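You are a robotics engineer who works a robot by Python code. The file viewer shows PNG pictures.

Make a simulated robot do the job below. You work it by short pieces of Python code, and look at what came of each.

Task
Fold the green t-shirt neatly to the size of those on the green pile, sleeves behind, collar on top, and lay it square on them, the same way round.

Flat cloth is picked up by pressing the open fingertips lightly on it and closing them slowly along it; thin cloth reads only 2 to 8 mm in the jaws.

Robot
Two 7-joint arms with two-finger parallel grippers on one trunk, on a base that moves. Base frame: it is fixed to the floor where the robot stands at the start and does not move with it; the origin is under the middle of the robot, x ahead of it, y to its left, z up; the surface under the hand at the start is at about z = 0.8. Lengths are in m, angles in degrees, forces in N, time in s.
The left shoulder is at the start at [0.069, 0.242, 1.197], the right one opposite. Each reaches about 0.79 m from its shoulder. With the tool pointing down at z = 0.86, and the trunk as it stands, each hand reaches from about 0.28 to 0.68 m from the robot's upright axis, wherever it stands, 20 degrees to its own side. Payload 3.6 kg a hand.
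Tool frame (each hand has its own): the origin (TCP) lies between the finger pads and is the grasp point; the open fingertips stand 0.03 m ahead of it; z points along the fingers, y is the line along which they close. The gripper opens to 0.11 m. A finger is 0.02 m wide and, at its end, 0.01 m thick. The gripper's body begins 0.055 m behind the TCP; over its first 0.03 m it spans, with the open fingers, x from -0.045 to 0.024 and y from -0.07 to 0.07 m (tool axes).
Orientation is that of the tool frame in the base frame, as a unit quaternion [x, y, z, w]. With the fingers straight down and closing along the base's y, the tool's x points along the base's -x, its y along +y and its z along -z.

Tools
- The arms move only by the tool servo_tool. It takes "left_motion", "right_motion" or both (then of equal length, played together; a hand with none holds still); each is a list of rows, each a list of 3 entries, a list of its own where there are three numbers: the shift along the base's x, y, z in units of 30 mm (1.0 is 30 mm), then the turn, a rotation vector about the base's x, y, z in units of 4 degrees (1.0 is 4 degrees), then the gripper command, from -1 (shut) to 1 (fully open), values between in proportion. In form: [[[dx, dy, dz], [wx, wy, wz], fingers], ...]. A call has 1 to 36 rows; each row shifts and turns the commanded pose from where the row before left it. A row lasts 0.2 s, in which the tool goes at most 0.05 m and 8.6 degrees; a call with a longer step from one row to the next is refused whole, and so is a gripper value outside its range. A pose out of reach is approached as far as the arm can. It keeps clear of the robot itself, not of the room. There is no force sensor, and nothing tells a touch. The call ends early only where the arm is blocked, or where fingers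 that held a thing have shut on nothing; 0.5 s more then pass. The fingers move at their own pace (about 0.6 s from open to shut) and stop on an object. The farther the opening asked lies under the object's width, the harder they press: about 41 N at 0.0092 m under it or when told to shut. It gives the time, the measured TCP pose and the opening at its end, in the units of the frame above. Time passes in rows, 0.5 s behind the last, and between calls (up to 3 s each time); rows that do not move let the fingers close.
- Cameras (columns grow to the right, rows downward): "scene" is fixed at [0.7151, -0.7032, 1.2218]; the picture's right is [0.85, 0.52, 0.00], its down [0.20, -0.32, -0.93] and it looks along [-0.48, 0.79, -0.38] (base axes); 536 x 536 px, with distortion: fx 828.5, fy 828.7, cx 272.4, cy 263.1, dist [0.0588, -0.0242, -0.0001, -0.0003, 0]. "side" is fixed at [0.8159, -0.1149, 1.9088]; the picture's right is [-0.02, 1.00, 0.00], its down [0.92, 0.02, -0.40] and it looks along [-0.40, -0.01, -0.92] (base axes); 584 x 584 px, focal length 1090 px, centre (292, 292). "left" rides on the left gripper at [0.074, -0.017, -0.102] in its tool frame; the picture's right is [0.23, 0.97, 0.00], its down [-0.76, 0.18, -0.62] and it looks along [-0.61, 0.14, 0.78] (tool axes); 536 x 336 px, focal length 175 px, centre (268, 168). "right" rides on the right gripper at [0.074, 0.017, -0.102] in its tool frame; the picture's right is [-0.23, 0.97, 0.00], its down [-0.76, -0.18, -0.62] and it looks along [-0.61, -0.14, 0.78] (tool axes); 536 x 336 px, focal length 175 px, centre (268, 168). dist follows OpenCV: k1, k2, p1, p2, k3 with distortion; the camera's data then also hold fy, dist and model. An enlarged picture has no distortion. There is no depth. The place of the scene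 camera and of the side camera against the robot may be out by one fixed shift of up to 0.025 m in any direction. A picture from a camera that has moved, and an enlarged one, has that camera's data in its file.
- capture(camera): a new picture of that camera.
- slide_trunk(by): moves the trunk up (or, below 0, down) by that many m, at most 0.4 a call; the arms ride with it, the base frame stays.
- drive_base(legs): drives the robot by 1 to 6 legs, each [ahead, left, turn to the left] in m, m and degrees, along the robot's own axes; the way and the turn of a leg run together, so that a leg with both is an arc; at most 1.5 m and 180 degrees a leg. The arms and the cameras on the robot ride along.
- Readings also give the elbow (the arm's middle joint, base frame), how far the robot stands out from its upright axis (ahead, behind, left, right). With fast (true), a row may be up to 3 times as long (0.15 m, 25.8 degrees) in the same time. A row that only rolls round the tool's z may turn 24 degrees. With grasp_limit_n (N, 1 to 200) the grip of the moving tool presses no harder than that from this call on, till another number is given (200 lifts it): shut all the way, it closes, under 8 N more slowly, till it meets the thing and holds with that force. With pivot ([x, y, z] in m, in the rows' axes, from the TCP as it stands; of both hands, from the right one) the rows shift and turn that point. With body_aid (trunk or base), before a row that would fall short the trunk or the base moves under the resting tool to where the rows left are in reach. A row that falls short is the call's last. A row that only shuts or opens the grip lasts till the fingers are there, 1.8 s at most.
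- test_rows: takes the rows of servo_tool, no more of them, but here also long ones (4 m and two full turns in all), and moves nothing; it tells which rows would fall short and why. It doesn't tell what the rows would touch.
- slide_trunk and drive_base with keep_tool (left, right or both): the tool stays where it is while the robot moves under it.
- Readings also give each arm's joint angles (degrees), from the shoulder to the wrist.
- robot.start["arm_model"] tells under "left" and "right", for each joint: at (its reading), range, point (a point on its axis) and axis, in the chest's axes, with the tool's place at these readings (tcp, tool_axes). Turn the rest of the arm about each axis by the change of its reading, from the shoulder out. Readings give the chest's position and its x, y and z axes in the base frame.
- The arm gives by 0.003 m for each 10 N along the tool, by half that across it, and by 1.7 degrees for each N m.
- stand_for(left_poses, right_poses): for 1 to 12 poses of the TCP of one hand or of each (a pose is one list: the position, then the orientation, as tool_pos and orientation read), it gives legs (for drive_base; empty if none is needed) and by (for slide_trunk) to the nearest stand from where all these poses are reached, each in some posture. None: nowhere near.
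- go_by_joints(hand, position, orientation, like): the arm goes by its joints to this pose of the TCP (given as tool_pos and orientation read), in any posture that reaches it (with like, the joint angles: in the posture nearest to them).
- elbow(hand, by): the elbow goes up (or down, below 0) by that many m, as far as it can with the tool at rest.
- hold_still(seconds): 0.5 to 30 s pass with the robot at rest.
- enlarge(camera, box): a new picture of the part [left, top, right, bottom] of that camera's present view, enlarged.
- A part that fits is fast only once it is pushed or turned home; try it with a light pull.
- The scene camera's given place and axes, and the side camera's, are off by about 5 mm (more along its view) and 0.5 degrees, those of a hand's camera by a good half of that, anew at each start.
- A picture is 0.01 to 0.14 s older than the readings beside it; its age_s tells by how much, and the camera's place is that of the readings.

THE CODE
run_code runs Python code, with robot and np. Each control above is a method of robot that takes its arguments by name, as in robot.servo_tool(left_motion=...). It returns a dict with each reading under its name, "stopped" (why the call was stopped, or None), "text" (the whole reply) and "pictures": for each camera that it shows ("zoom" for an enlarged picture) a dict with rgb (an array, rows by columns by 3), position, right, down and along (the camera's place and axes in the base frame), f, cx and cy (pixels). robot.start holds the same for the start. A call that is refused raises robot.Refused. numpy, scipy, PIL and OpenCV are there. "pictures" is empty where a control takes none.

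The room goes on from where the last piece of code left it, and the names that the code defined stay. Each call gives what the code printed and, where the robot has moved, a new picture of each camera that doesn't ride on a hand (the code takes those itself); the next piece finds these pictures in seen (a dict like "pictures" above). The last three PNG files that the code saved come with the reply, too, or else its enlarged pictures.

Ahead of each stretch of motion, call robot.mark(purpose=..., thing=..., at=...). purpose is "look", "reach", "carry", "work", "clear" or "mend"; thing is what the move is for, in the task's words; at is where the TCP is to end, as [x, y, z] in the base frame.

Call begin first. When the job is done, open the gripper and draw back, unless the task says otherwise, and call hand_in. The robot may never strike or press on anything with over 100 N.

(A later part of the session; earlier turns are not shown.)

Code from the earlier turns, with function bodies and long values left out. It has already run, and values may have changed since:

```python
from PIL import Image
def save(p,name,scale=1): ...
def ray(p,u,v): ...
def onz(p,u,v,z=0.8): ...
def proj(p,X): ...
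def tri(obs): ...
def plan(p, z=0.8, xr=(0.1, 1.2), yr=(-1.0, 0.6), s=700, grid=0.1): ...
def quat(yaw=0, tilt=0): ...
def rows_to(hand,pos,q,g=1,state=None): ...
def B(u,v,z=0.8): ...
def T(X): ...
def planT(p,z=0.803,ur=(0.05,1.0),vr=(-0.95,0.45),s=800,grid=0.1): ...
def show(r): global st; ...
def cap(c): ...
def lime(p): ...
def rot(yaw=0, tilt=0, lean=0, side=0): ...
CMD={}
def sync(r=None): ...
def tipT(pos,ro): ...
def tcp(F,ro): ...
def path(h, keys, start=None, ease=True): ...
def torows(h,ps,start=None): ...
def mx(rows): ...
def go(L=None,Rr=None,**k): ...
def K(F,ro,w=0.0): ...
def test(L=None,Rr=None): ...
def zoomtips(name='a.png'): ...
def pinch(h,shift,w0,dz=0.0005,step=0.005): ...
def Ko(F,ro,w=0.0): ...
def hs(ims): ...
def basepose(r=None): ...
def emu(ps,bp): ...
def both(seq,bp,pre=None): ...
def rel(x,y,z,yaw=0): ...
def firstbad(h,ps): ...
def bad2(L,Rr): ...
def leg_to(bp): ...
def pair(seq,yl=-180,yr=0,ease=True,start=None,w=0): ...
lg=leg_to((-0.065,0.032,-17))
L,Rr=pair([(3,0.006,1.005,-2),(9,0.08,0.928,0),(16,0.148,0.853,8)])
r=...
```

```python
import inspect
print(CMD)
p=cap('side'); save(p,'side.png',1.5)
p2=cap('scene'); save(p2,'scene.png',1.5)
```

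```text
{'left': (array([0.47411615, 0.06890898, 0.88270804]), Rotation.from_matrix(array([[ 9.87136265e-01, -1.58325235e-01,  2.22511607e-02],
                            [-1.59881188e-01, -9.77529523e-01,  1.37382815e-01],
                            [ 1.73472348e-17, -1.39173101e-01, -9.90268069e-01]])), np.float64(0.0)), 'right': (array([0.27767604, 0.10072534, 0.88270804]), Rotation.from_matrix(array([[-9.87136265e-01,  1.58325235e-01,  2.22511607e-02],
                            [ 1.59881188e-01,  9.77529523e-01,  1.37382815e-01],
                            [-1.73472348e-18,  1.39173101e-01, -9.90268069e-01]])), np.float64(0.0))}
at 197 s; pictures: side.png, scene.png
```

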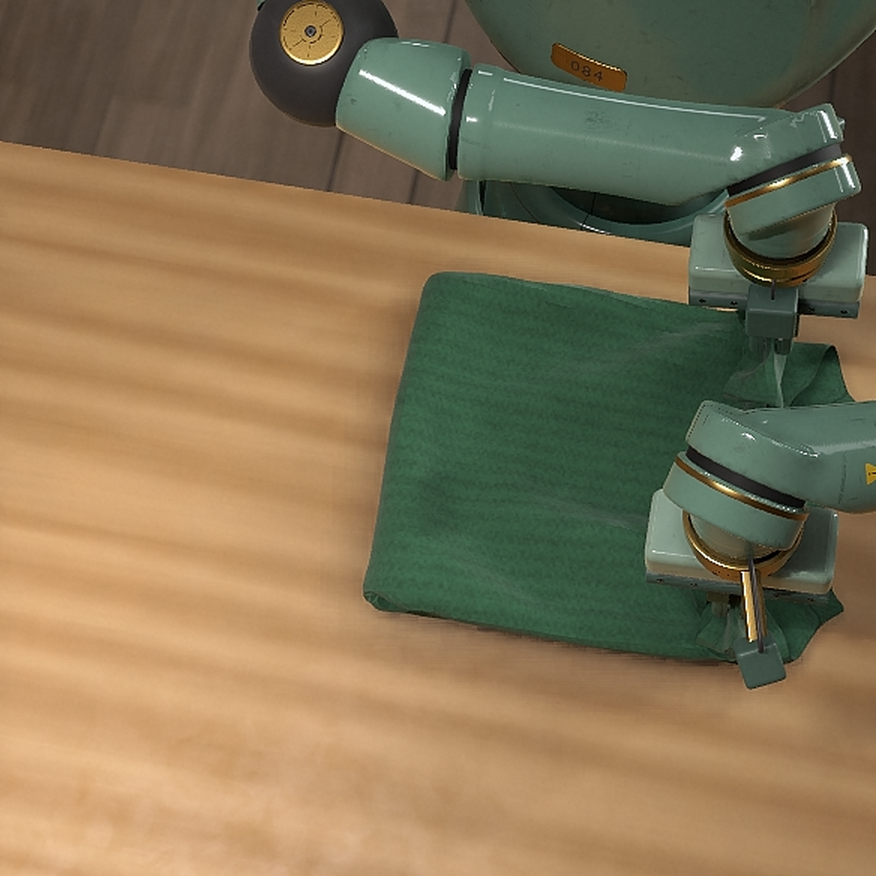

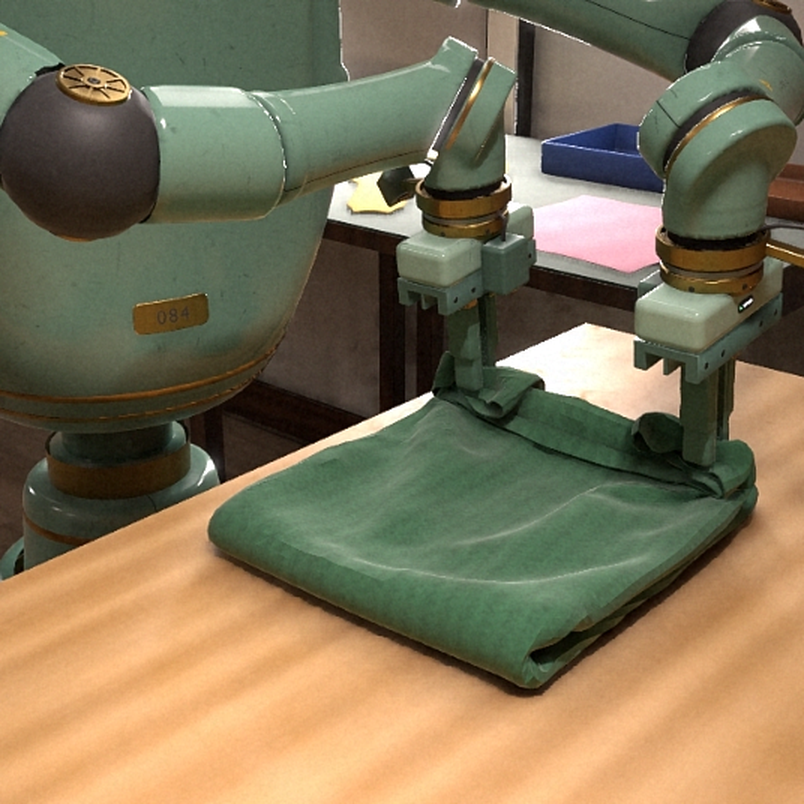

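```python
z=robot.enlarge(camera='scene',box=[270,210,520,360])['pictures']['zoom']; save(z,'a.png')
l=cap('left'); r_=cap('right')
Image.fromarray(np.vstack([l['rgb'],r_['rgb']])).resize((1072,1344),Image.LANCZOS).save('b.png')
z=robot.enlarge(camera='side',box=[400,170,584,470])['pictures']['zoom']; save(z,'c.png')
```

```text
at 197 s; pictures: a.png, b.png, c.png
```

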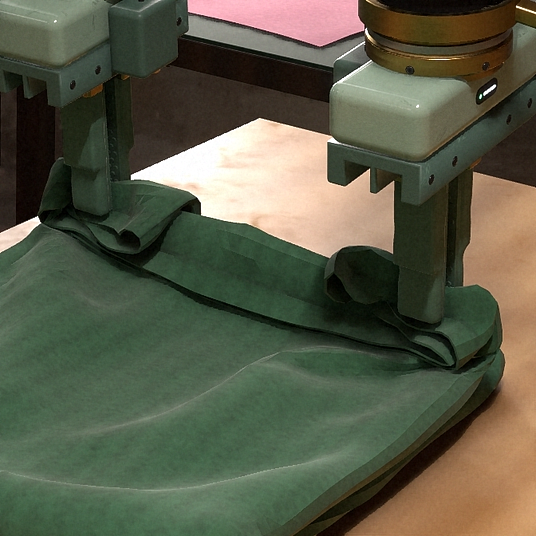

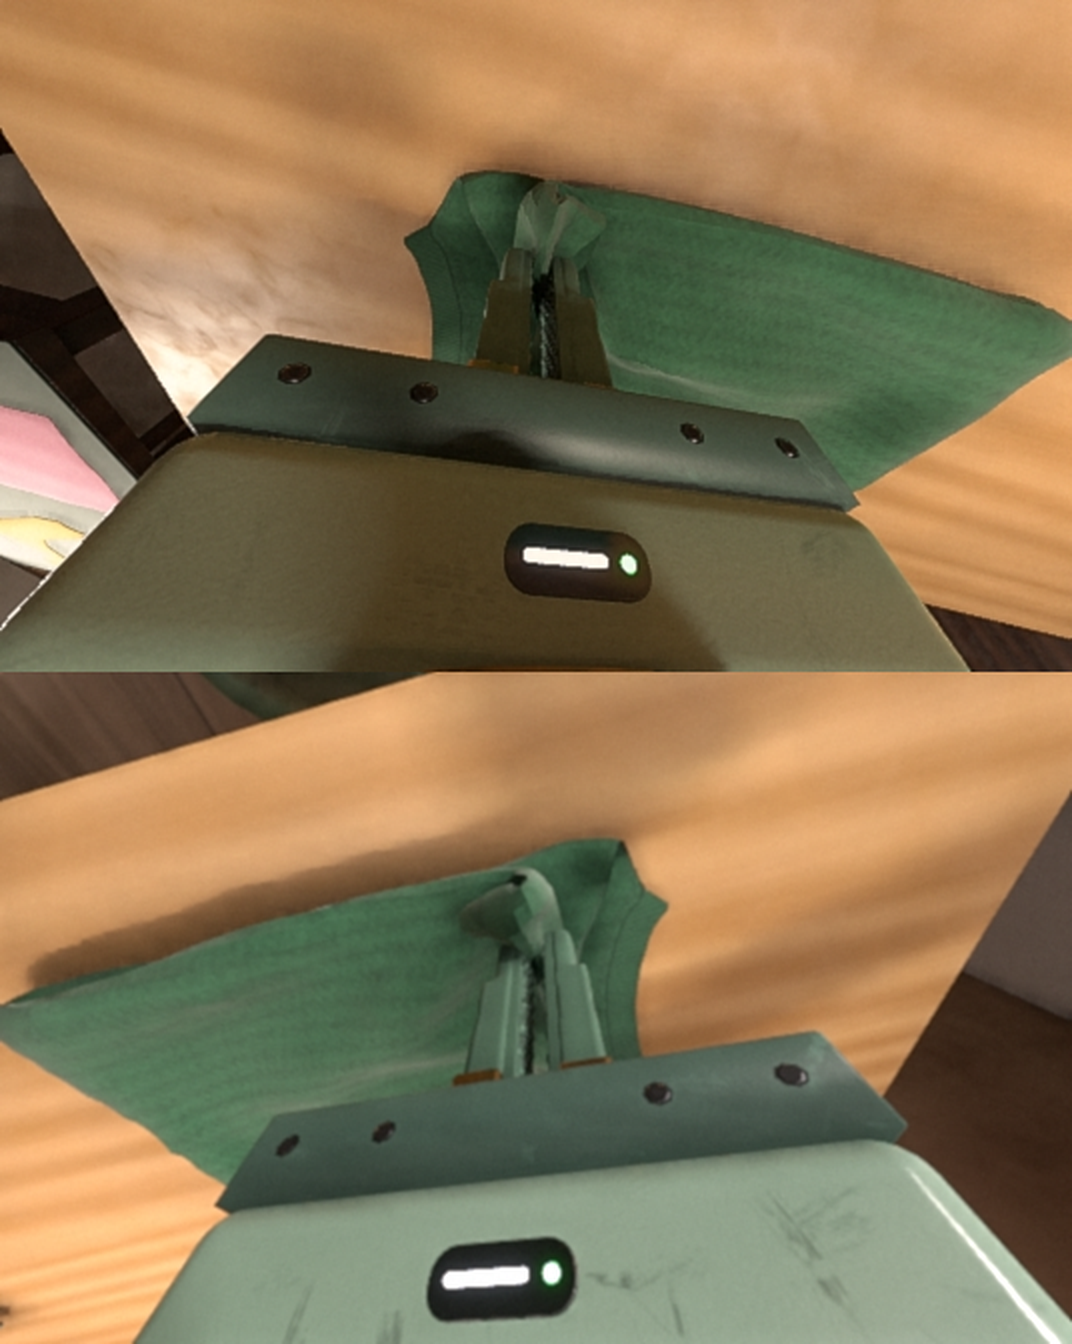

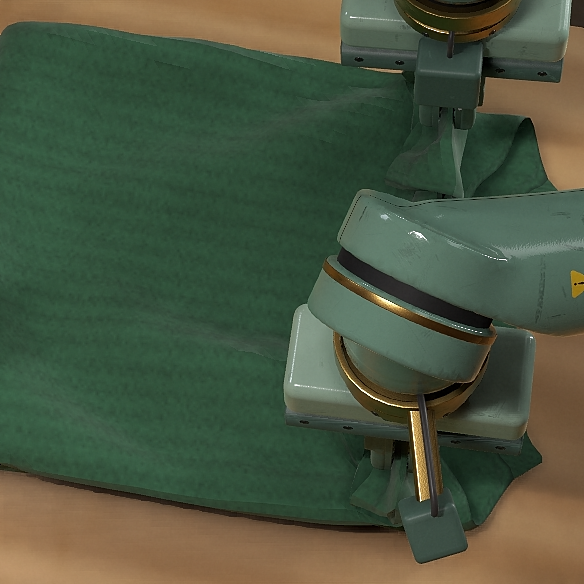

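```python
robot.mark(purpose='work',thing='green t-shirt hem',at=[float(a) for a in B(0.457,0.153,0.867)])
L,Rr=pair([(2,0.151,0.843,10,0.0),(3,0.152,0.840,11,0.016),(5,0.153,0.837,12,0.030)],ease=False)
if test(L,Rr): r=go(L,Rr)
z=robot.enlarge(camera='scene',box=[270,210,520,360])['pictures']['zoom']; save(z,'a.png',1.5)
zoomtips('b.png')
z=robot.enlarge(camera='side',box=[400,170,584,470])['pictures']['zoom']; save(z,'c.png',1.5)
```

```text
TEST [(0.0059, 1.0), (0.0059, 1.0)] every row is in reach
t 198.4 stopped None base [-0.0546, 0.0379, -26.0] baseT [-0.06   0.029] trunk [-0.311, 0.452]
left T [0.4568 0.1474 0.8663] w 0.0299 elb [0.34 0.37 1.08] j [68.4, 44.8, -76.6, 101.0, 105.6, -120.4, -67.6]
right T [0.2581 0.1471 0.8662] w 0.0302 elb [ 0.21 -0.18  1.06] j [69.7, -17.3, -94.7, 85.3, 92.7, -95.7, 115.2]
left tip [0.4568 0.1535 0.8369] err mm [-0.2  0.7 -0. ] deg 0.3
right tip [0.258  0.1532 0.8368] err mm [ 0.1  0.3 -0.1] deg 0.3
at 198 s; pictures: scene, side, a.png, b.png, c.png
```

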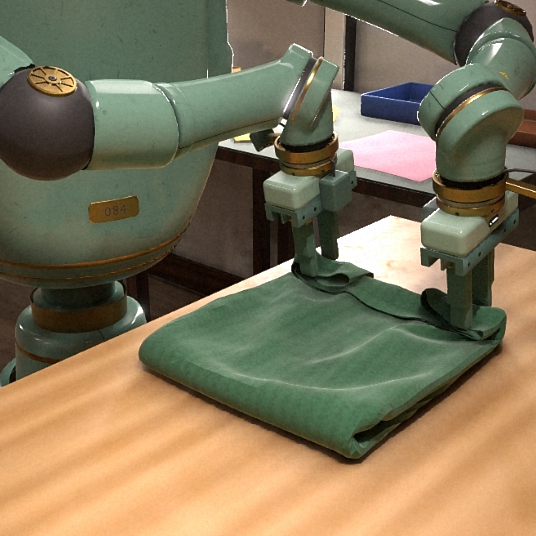

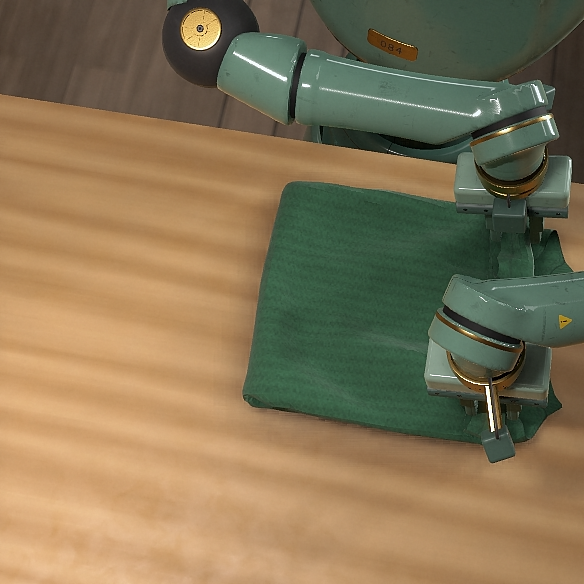

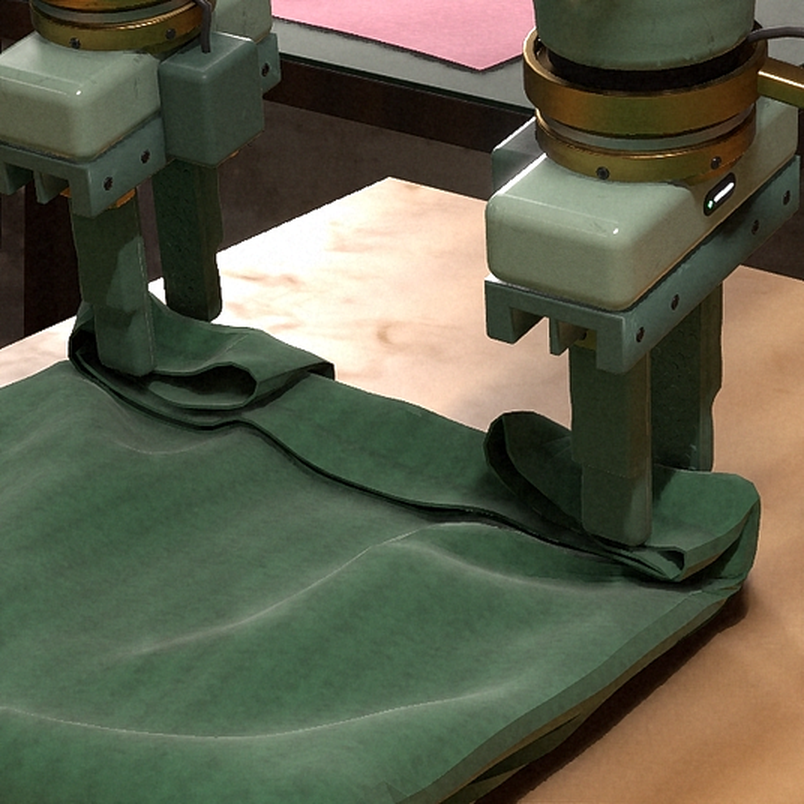

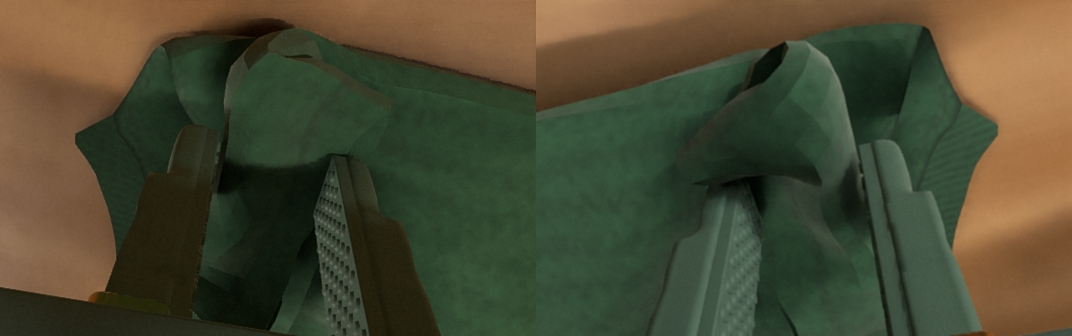

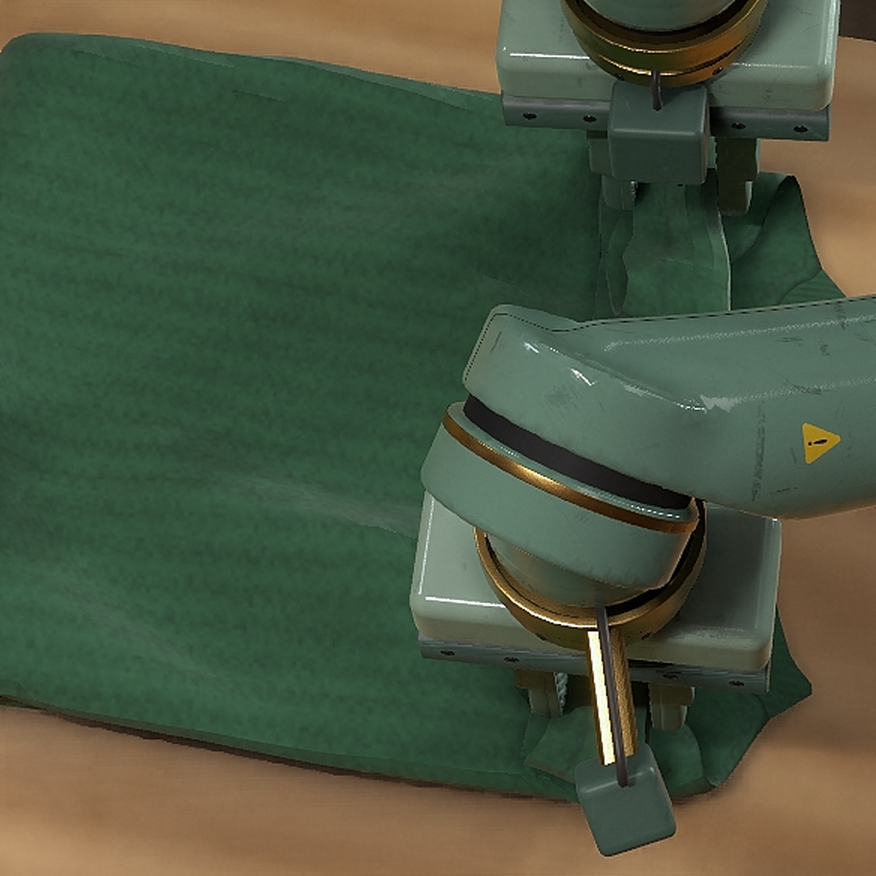

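```python
zs=robot.enlarge(camera='scene',box=[270,210,520,360])['pictures']['zoom']
zt=robot.enlarge(camera='side',box=[400,170,584,470])['pictures']['zoom']
zl=robot.enlarge(camera='left',box=[188,80,348,190])['pictures']['zoom']
zr=robot.enlarge(camera='right',box=[188,80,348,190])['pictures']['zoom']
for nm,o in [('tail far corner',[(zs,676/1.5,582/1.5),(zt,527/1.5,765/1.5)]),
             ('tail far corner L',[(zs,676/1.5,582/1.5),(zl,392,104)]),
             ('tail far corner L2',[(zt,527/1.5,765/1.5),(zl,392,104)]),
             ('near flap corner',[(zs,252/1.5,385/1.5),(zt,625/1.5,308/1.5)])]:
    X,e=tri(o); print(nm,T(X).round(4),e)
for z_ in (0.82,0.825,0.83):
    print(z_,[T(onz(zs,u/1.5,v/1.5,z_)).round(3)[:2].tolist() for u,v in [(100,385),(190,425),(240,425),(350,490),(460,517),(560,552),(676,582)]])
print(CMD['left'][2],tipT(*CMD['left'][:2]),tipT(*CMD['right'][:2]))
z=robot.enlarge(camera='scene',box=[330,280,520,470])['pictures']['zoom']; save(z,'a.png',1.6)
```

```text
tail far corner [0.4863 0.1333 0.8288] [array([-0.5, -0.3]), array([-0.1,  0.4])]
tail far corner L [0.4883 0.1284 0.8316] [array([-0.8, -0.5]), array([ 0.2, -1.8])]
tail far corner L2 [0.4942 0.1306 0.8534] [array([-0.3,  0.9]), array([-0.9,  2.4])]
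near flap corner [0.3118 0.1458 0.8439] [array([0.2, 0.1]), array([-0.2, -0.3])]
0.82 [[0.236, 0.154], [0.284, 0.146], [0.298, 0.158], [0.36, 0.138], [0.4, 0.145], [0.44, 0.144], [0.479, 0.149]]
0.825 [[0.243, 0.145], [0.291, 0.137], [0.305, 0.149], [0.366, 0.129], [0.406, 0.136], [0.444, 0.135], [0.483, 0.14]]
0.83 [[0.25, 0.136], [0.297, 0.128], [0.311, 0.14], [0.371, 0.12], [0.411, 0.127], [0.449, 0.126], [0.488, 0.131]]
0.03 [0.457 0.153 0.837] [0.258 0.153 0.837]
at 198 s; pictures: a.png
```

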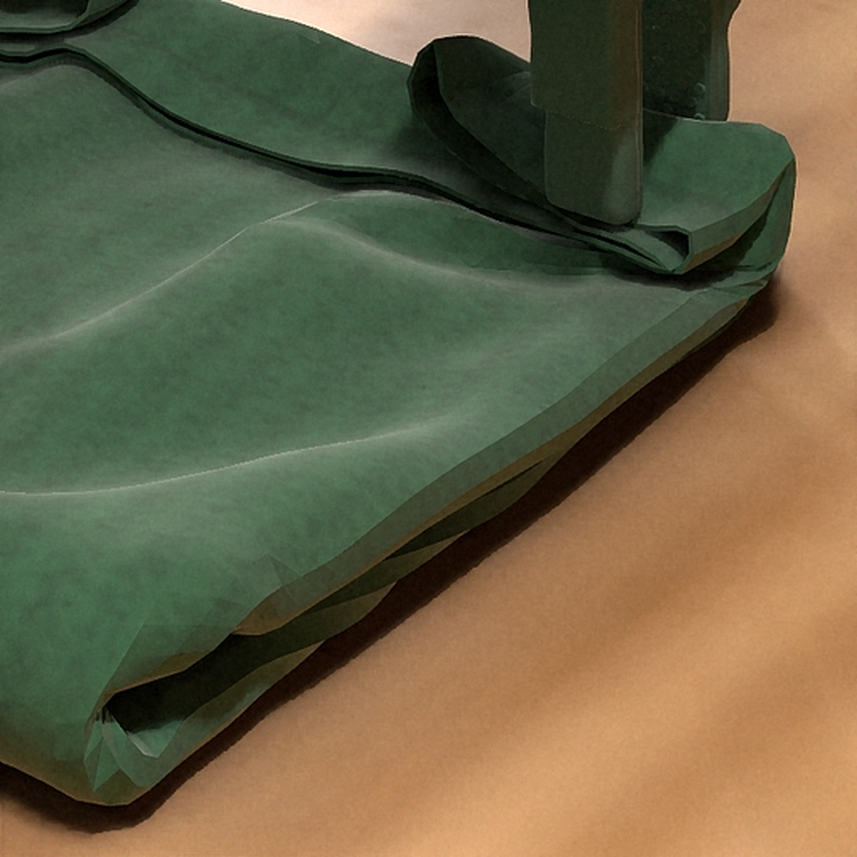

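```python
def low(row,v,z,s,w):
    return (row,v+w/2*np.cos(np.radians(s)),z+w/2*np.sin(np.radians(s)),s,w)
seq=[low(1,0.131,0.840,15,0.034),low(2,0.119,0.837,19,0.040),low(3,0.113,0.829,23,0.044),low(4,0.118,0.825,25,0.044),low(6,0.140,0.827,27,0.044),low(8,0.168,0.830,28,0.044),low(10,0.197,0.827,29,0.044),low(12,0.225,0.822,30,0.044),low(13,0.238,0.826,30,0.044),low(15,0.240,0.865,30,0.044)]
L,Rr=pair(seq,ease=False)
ok=test(L,Rr)
```

```text
TEST [(0.0254, 4.0), (0.0254, 4.0)] right hand would fall short: row 13, 14, 15 (row 13: joint 2 at its end (1 is at the shoulder); short by 0.005 m and 0.0 degrees; no clear posture reaches the last pose from here; it does with the base 0.0 m ahead and 0.1 to the left; it does with the tool turned by [12.0, 7.0, 5.0] degrees about the base axes; with body_aid the robot looks for a place from which the rows are in reach)
at 198 s; pictures: scene, side
```

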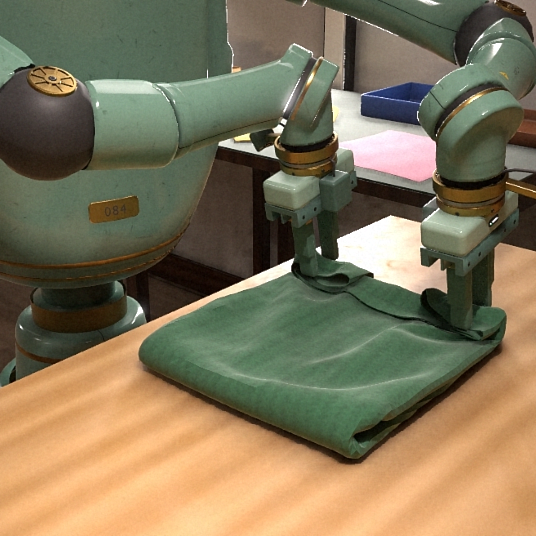

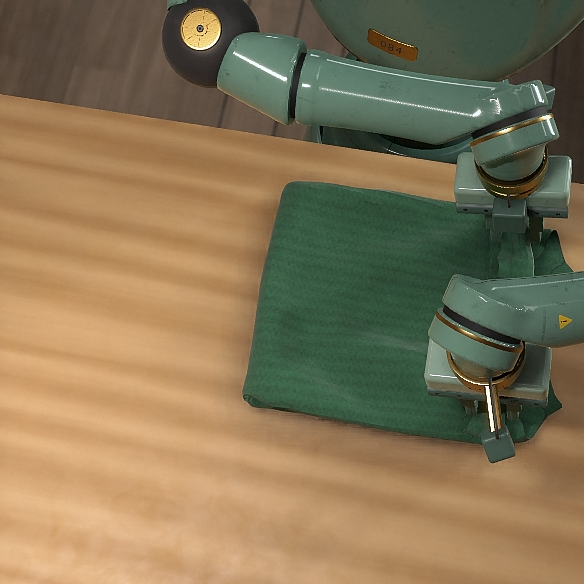

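```python
seq=[low(1,0.131,0.840,15,0.034),low(2,0.119,0.837,19,0.040),low(3,0.113,0.829,23,0.044),low(4,0.118,0.825,25,0.044),low(6,0.140,0.827,28,0.044),low(8,0.168,0.830,31,0.044),low(10,0.197,0.827,34,0.044),low(12,0.225,0.822,36,0.044),low(13,0.236,0.826,37,0.044),low(15,0.236,0.865,37,0.044)]
L,Rr=pair(seq,ease=False)
ok=test(L,Rr)
robot.mark(purpose='work',thing='green t-shirt hem',at=[float(a) for a in L[11][0]])
if ok: r=go(L[:8],Rr[:8])
Lrest,Rrest=L[8:],Rr[8:]
z=robot.enlarge(camera='scene',box=[270,210,536,370])['pictures']['zoom']; save(z,'a.png',1.5)
zoomtips('b.png')
```

```text
TEST [(0.0253, 4.0), (0.0253, 4.0)] every row is in reach
t 200.5 stopped None base [-0.0546, 0.0379, -26.0] baseT [-0.06   0.029] trunk [-0.311, 0.452]
left T [0.4568 0.1716 0.8673] w 0.0439 elb [0.36 0.34 1.1 ] j [77.4, 39.0, -91.7, 95.5, 116.3, -136.7, -53.3]
right T [0.2582 0.1712 0.8675] w 0.0443 elb [ 0.19 -0.21  1.01] j [60.4, -10.6, -89.2, 90.2, 80.0, -78.8, 103.1]
left tip [0.4568 0.187  0.8415] err mm [-0.2  0.2  0.3] deg 0.2
right tip [0.2583 0.1866 0.8417] err mm [ 0.2 -0.2  0.5] deg 0.3
at 201 s; pictures: scene, side, a.png, b.png
```

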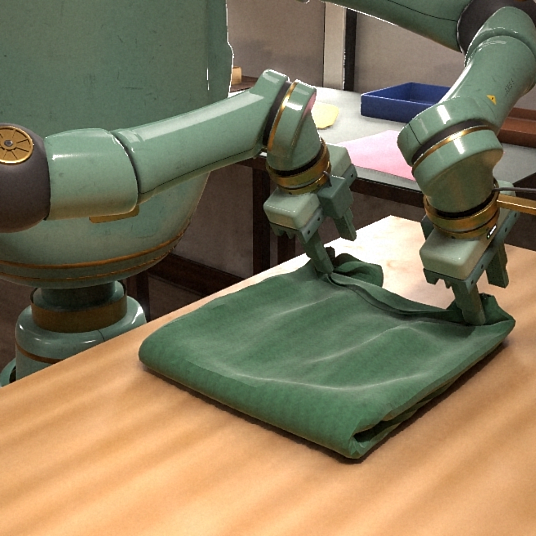

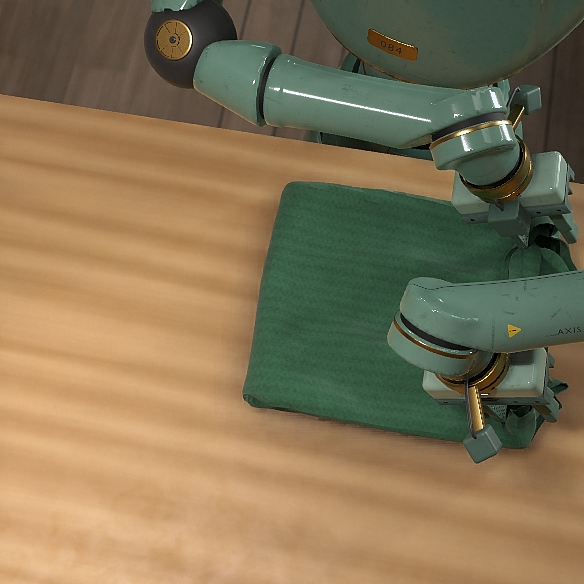

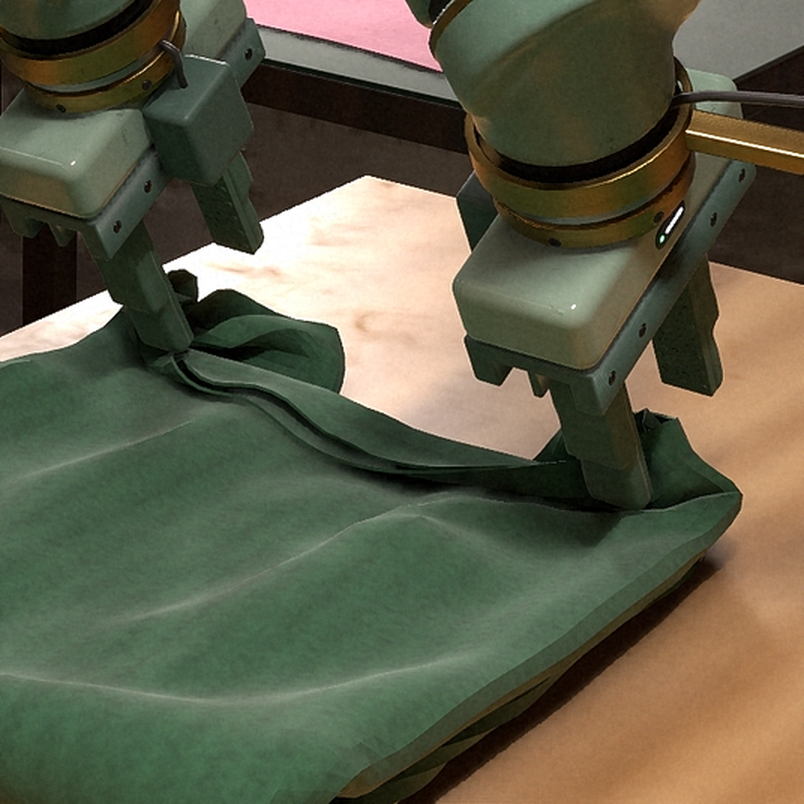

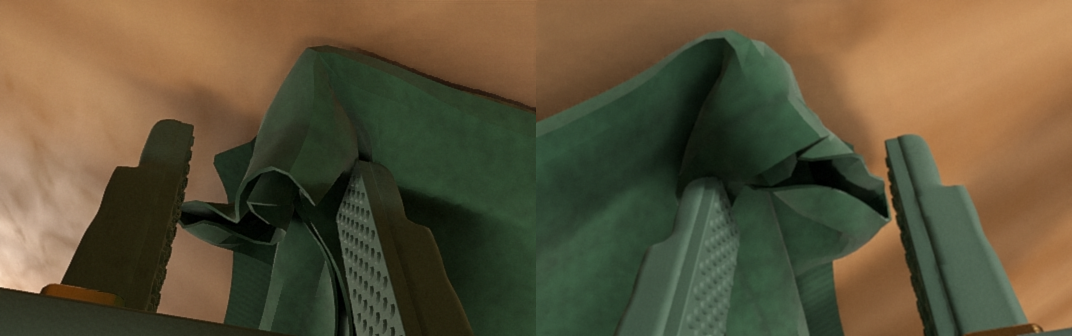

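```python
if test(Lrest,Rrest): r=go(Lrest,Rrest)
z=robot.enlarge(camera='scene',box=[270,210,536,370])['pictures']['zoom']; save(z,'a.png',1.5)
l=cap('left'); r_=cap('right')
Image.fromarray(np.vstack([l['rgb'],r_['rgb']])).resize((1072,1344),Image.LANCZOS).save('b.png')
```

```text
TEST [(0.0253, 1.5), (0.0253, 1.5)] every row is in reach
t 202.6 stopped None base [-0.0546, 0.0379, -26.0] baseT [-0.06   0.029] trunk [-0.311, 0.452]
left T [0.4563 0.2364 0.9024] w 0.0439 elb [0.35 0.38 1.14] j [84.1, 47.8, -97.5, 102.6, 122.3, -142.8, -50.5]
right T [0.2577 0.2356 0.9023] w 0.0443 elb [ 0.19 -0.16  1.02] j [59.4, -19.8, -86.4, 82.5, 78.9, -75.4, 100.9]
left tip [0.4564 0.2544 0.8784] err mm [-0.7  0.9  0.2] deg 0.2
right tip [0.2577 0.2537 0.8783] err mm [-0.3  0.1  0.1] deg 0.2
at 203 s; pictures: scene, side, a.png, b.png
```

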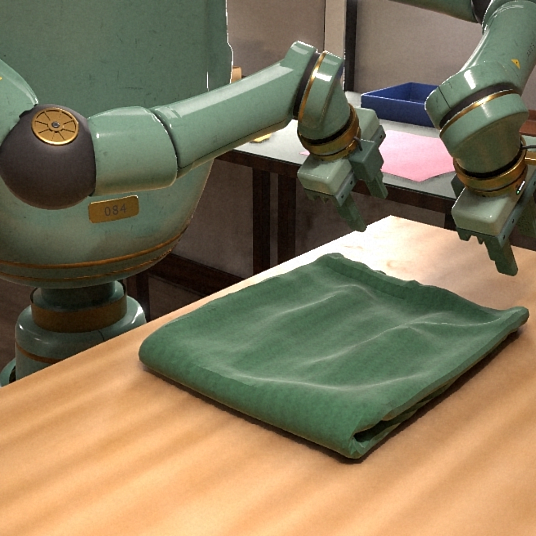

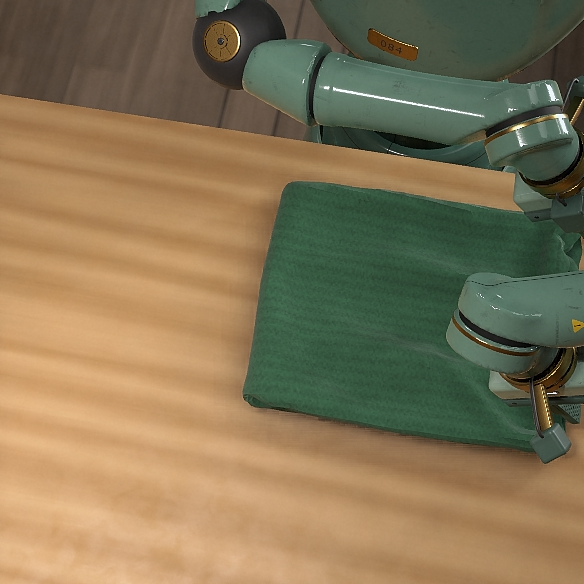

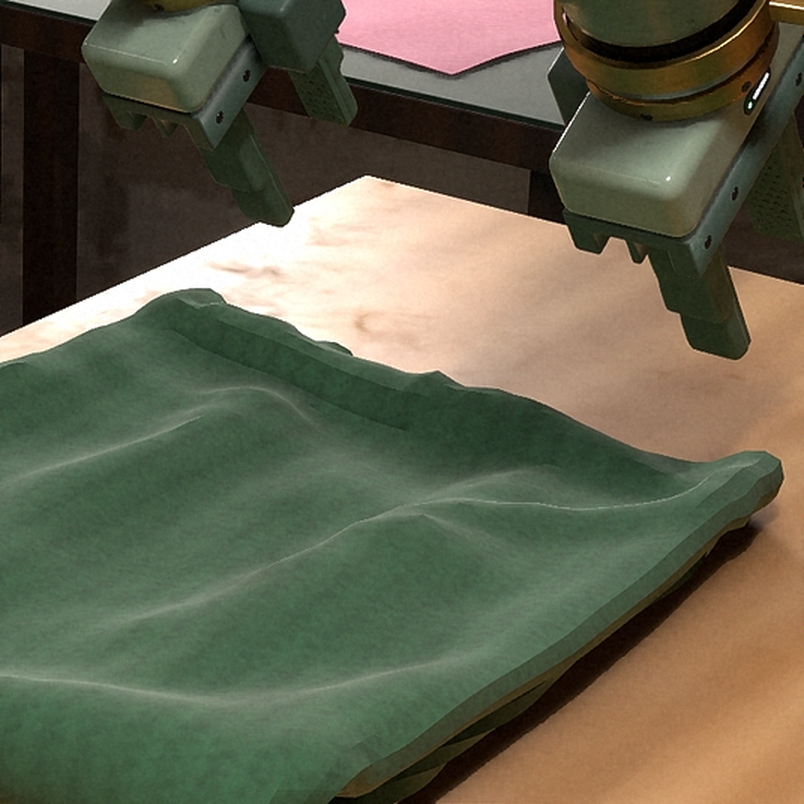

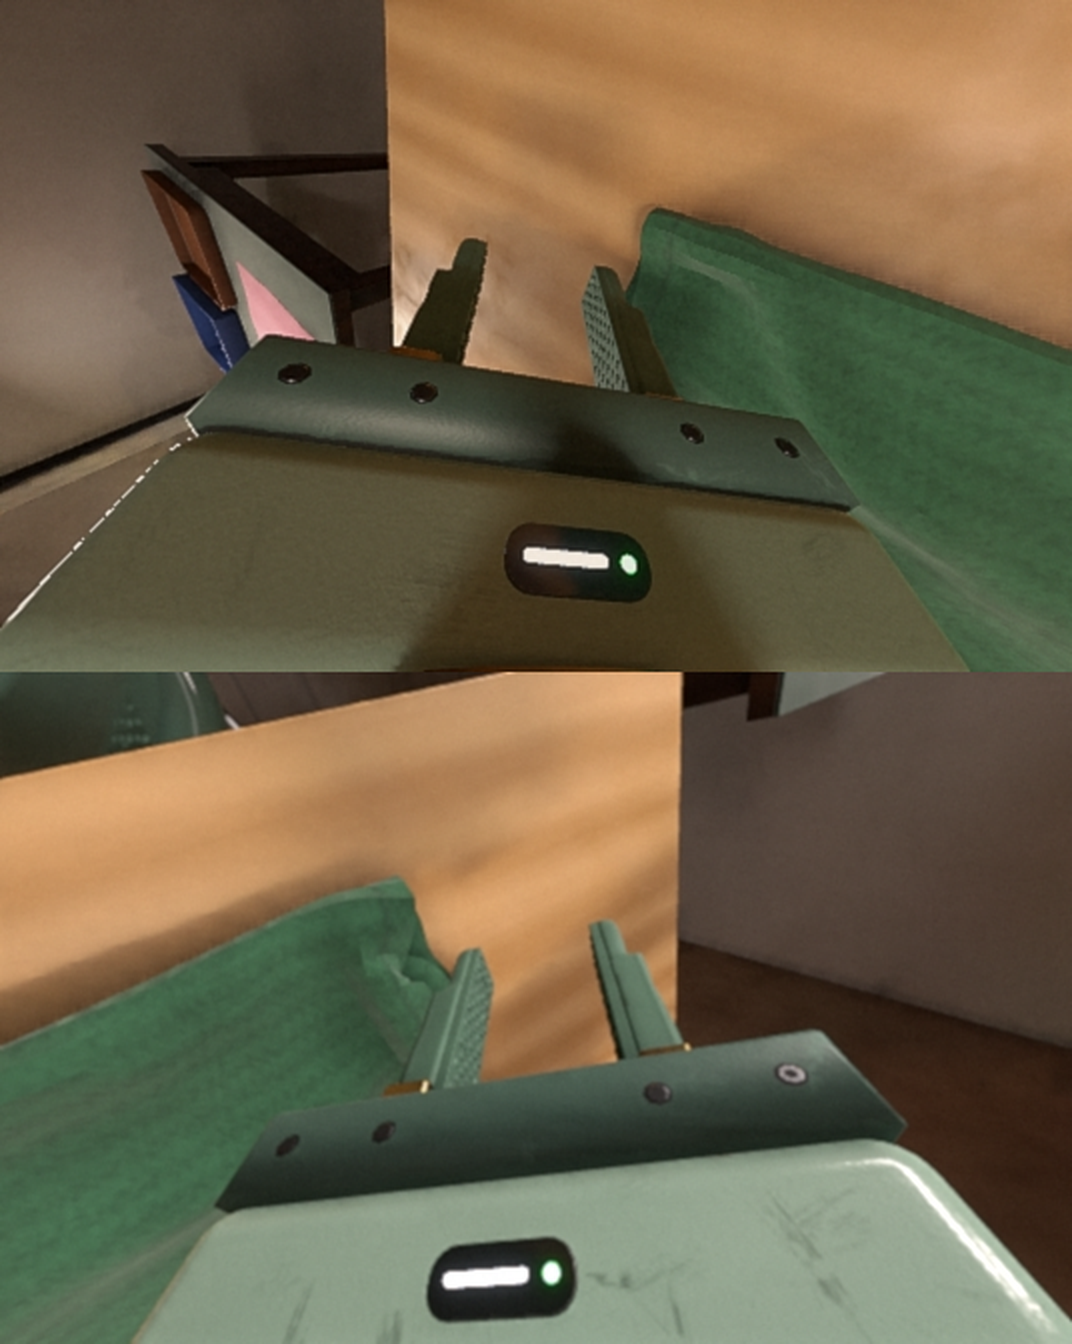

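```python
zl=robot.enlarge(camera='left',box=[280,85,420,210])['pictures']['zoom']
zr=robot.enlarge(camera='right',box=[130,85,270,210])['pictures']['zoom']
def bright(im,g=0.7): return (255*(im/255.)**g).astype(np.uint8)
Image.fromarray(bright(np.hstack([zl['rgb'],zr['rgb']]))).resize((1500,670),Image.LANCZOS).save('a.png')
zt=robot.enlarge(camera='side',box=[464,190,584,300])['pictures']['zoom']
zt2=robot.enlarge(camera='side',box=[464,370,584,480])['pictures']['zoom']
Image.fromarray(bright(np.hstack([zt['rgb'],zt2['rgb']]))).save('b.png')
zs=robot.enlarge(camera='scene',box=[446,280,536,370])['pictures']['zoom']
zs2=robot.enlarge(camera='scene',box=[310,225,400,315])['pictures']['zoom']
Image.fromarray(bright(np.hstack([zs2['rgb'],zs['rgb']]))).resize((1500,750),Image.LANCZOS).save('c.png')
print(zl['rgb'].shape,zt['rgb'].shape,zs['rgb'].shape)
```

```text
(336, 536, 3) (584, 584, 3) (536, 536, 3)
at 203 s; pictures: a.png, b.png, c.png
```

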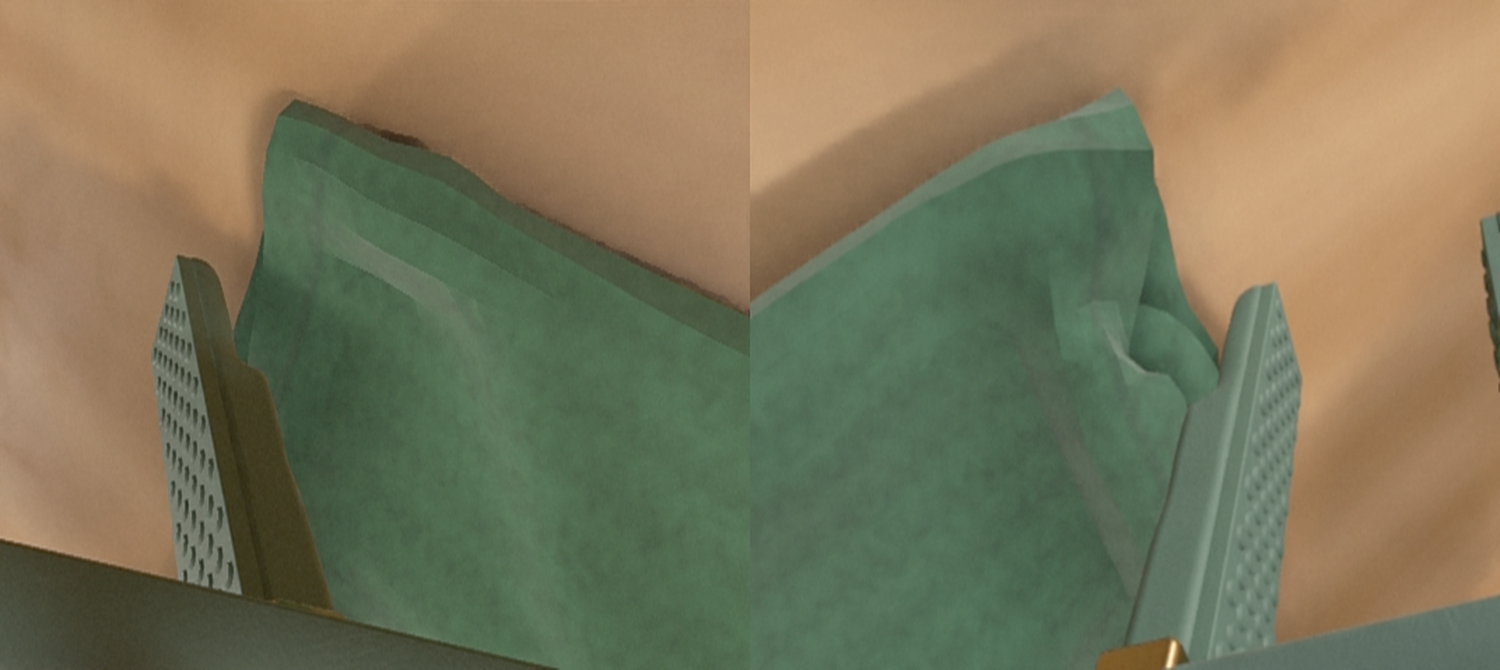

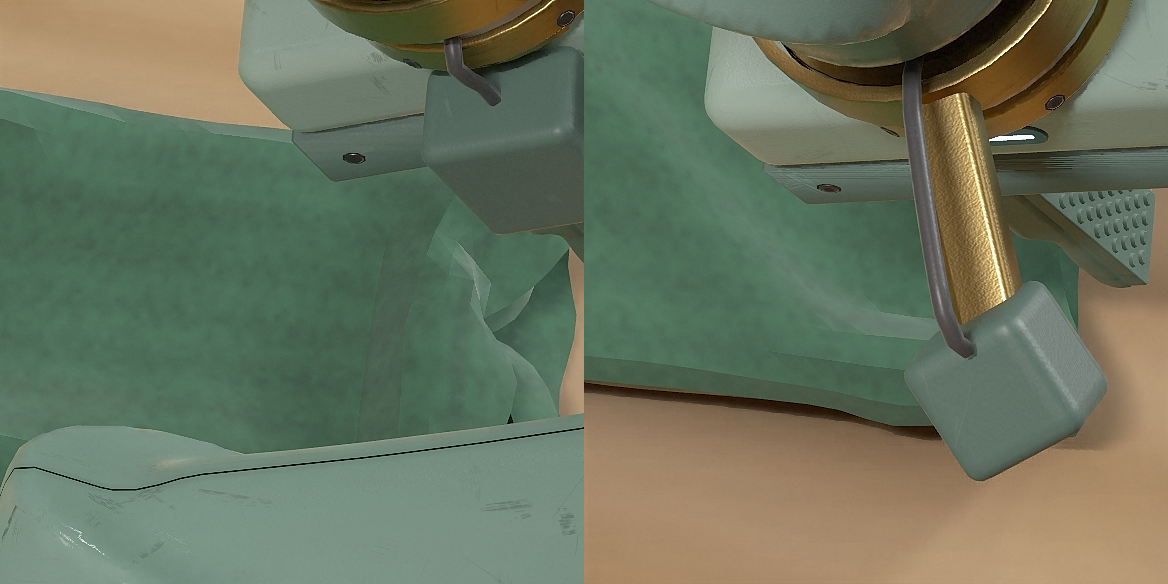

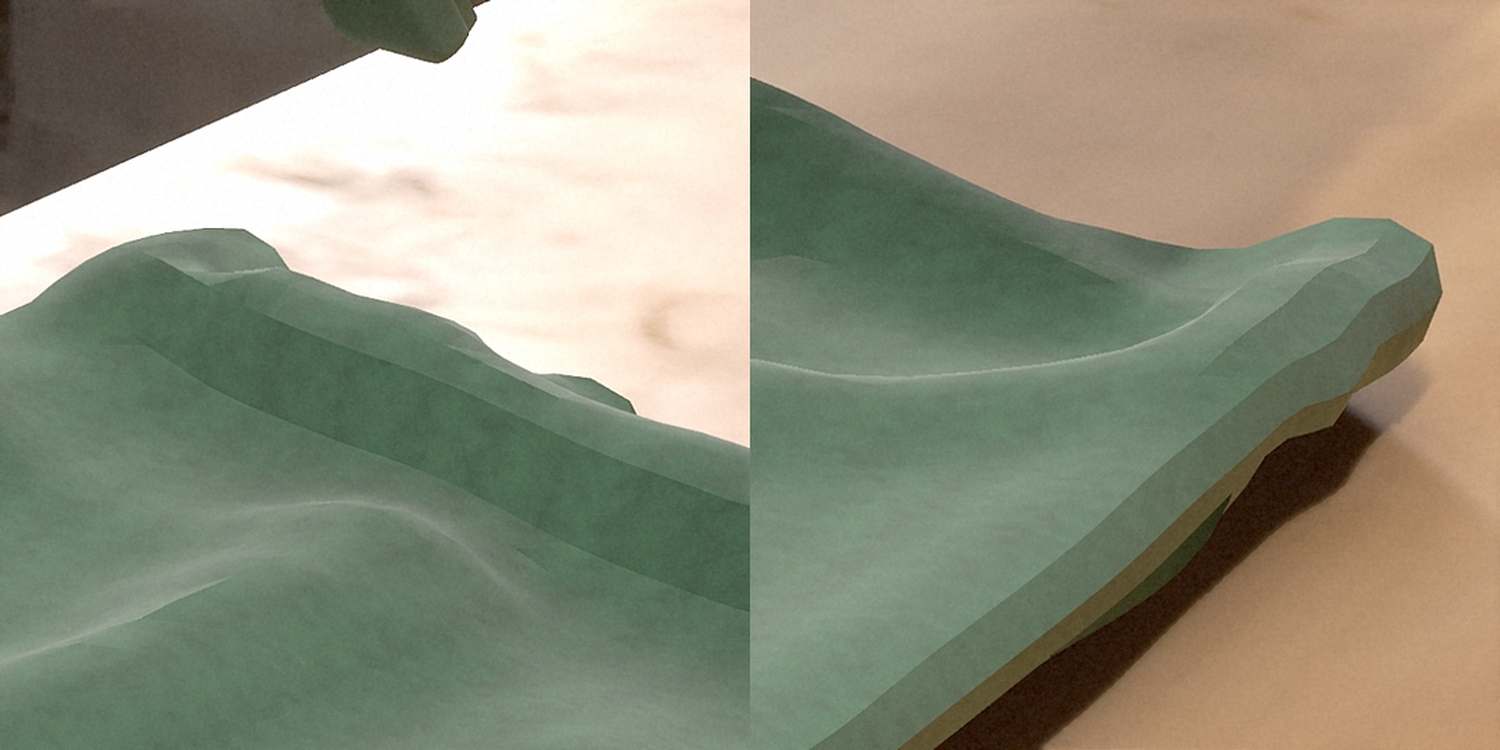

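```python
zt=robot.enlarge(camera='side',box=[200,150,500,450])['pictures']['zoom']
im=planT(zt,0.815,(0.17,0.55),(-0.16,0.16),2400,0.02)
print(type(im))
(im if isinstance(im,Image.Image) else Image.fromarray(im)).save('a.png')
zs=robot.enlarge(camera='scene',box=[300,390,420,480])['pictures']['zoom']
zs2=robot.enlarge(camera='scene',box=[120,310,240,400])['pictures']['zoom']
Image.fromarray(bright(np.hstack([zs2['rgb'],zs['rgb']]))).resize((1500,750),Image.LANCZOS).save('b.png')
zt2=robot.enlarge(camera='side',box=[225,360,305,440])['pictures']['zoom']; Image.fromarray(bright(zt2['rgb'])).save('c.png')
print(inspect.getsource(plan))
```

```text
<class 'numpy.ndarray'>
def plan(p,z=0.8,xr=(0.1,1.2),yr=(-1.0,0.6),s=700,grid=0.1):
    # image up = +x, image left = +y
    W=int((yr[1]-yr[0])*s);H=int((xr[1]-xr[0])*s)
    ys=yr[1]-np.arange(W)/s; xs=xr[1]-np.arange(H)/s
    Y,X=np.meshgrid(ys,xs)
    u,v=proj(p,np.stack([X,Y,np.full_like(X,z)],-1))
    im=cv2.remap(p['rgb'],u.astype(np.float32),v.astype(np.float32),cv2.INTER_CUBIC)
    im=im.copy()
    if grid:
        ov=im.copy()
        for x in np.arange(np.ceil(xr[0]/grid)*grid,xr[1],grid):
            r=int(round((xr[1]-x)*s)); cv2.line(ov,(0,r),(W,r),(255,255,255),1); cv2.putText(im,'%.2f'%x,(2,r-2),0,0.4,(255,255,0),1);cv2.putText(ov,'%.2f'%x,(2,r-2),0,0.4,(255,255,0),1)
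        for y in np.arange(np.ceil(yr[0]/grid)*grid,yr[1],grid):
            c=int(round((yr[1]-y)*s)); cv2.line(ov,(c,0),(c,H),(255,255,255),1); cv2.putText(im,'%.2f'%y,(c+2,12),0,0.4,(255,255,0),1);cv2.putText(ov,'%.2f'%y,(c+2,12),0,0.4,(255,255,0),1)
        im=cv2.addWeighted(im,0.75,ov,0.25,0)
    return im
at 203 s; pictures: a.png, b.png, c.png
```

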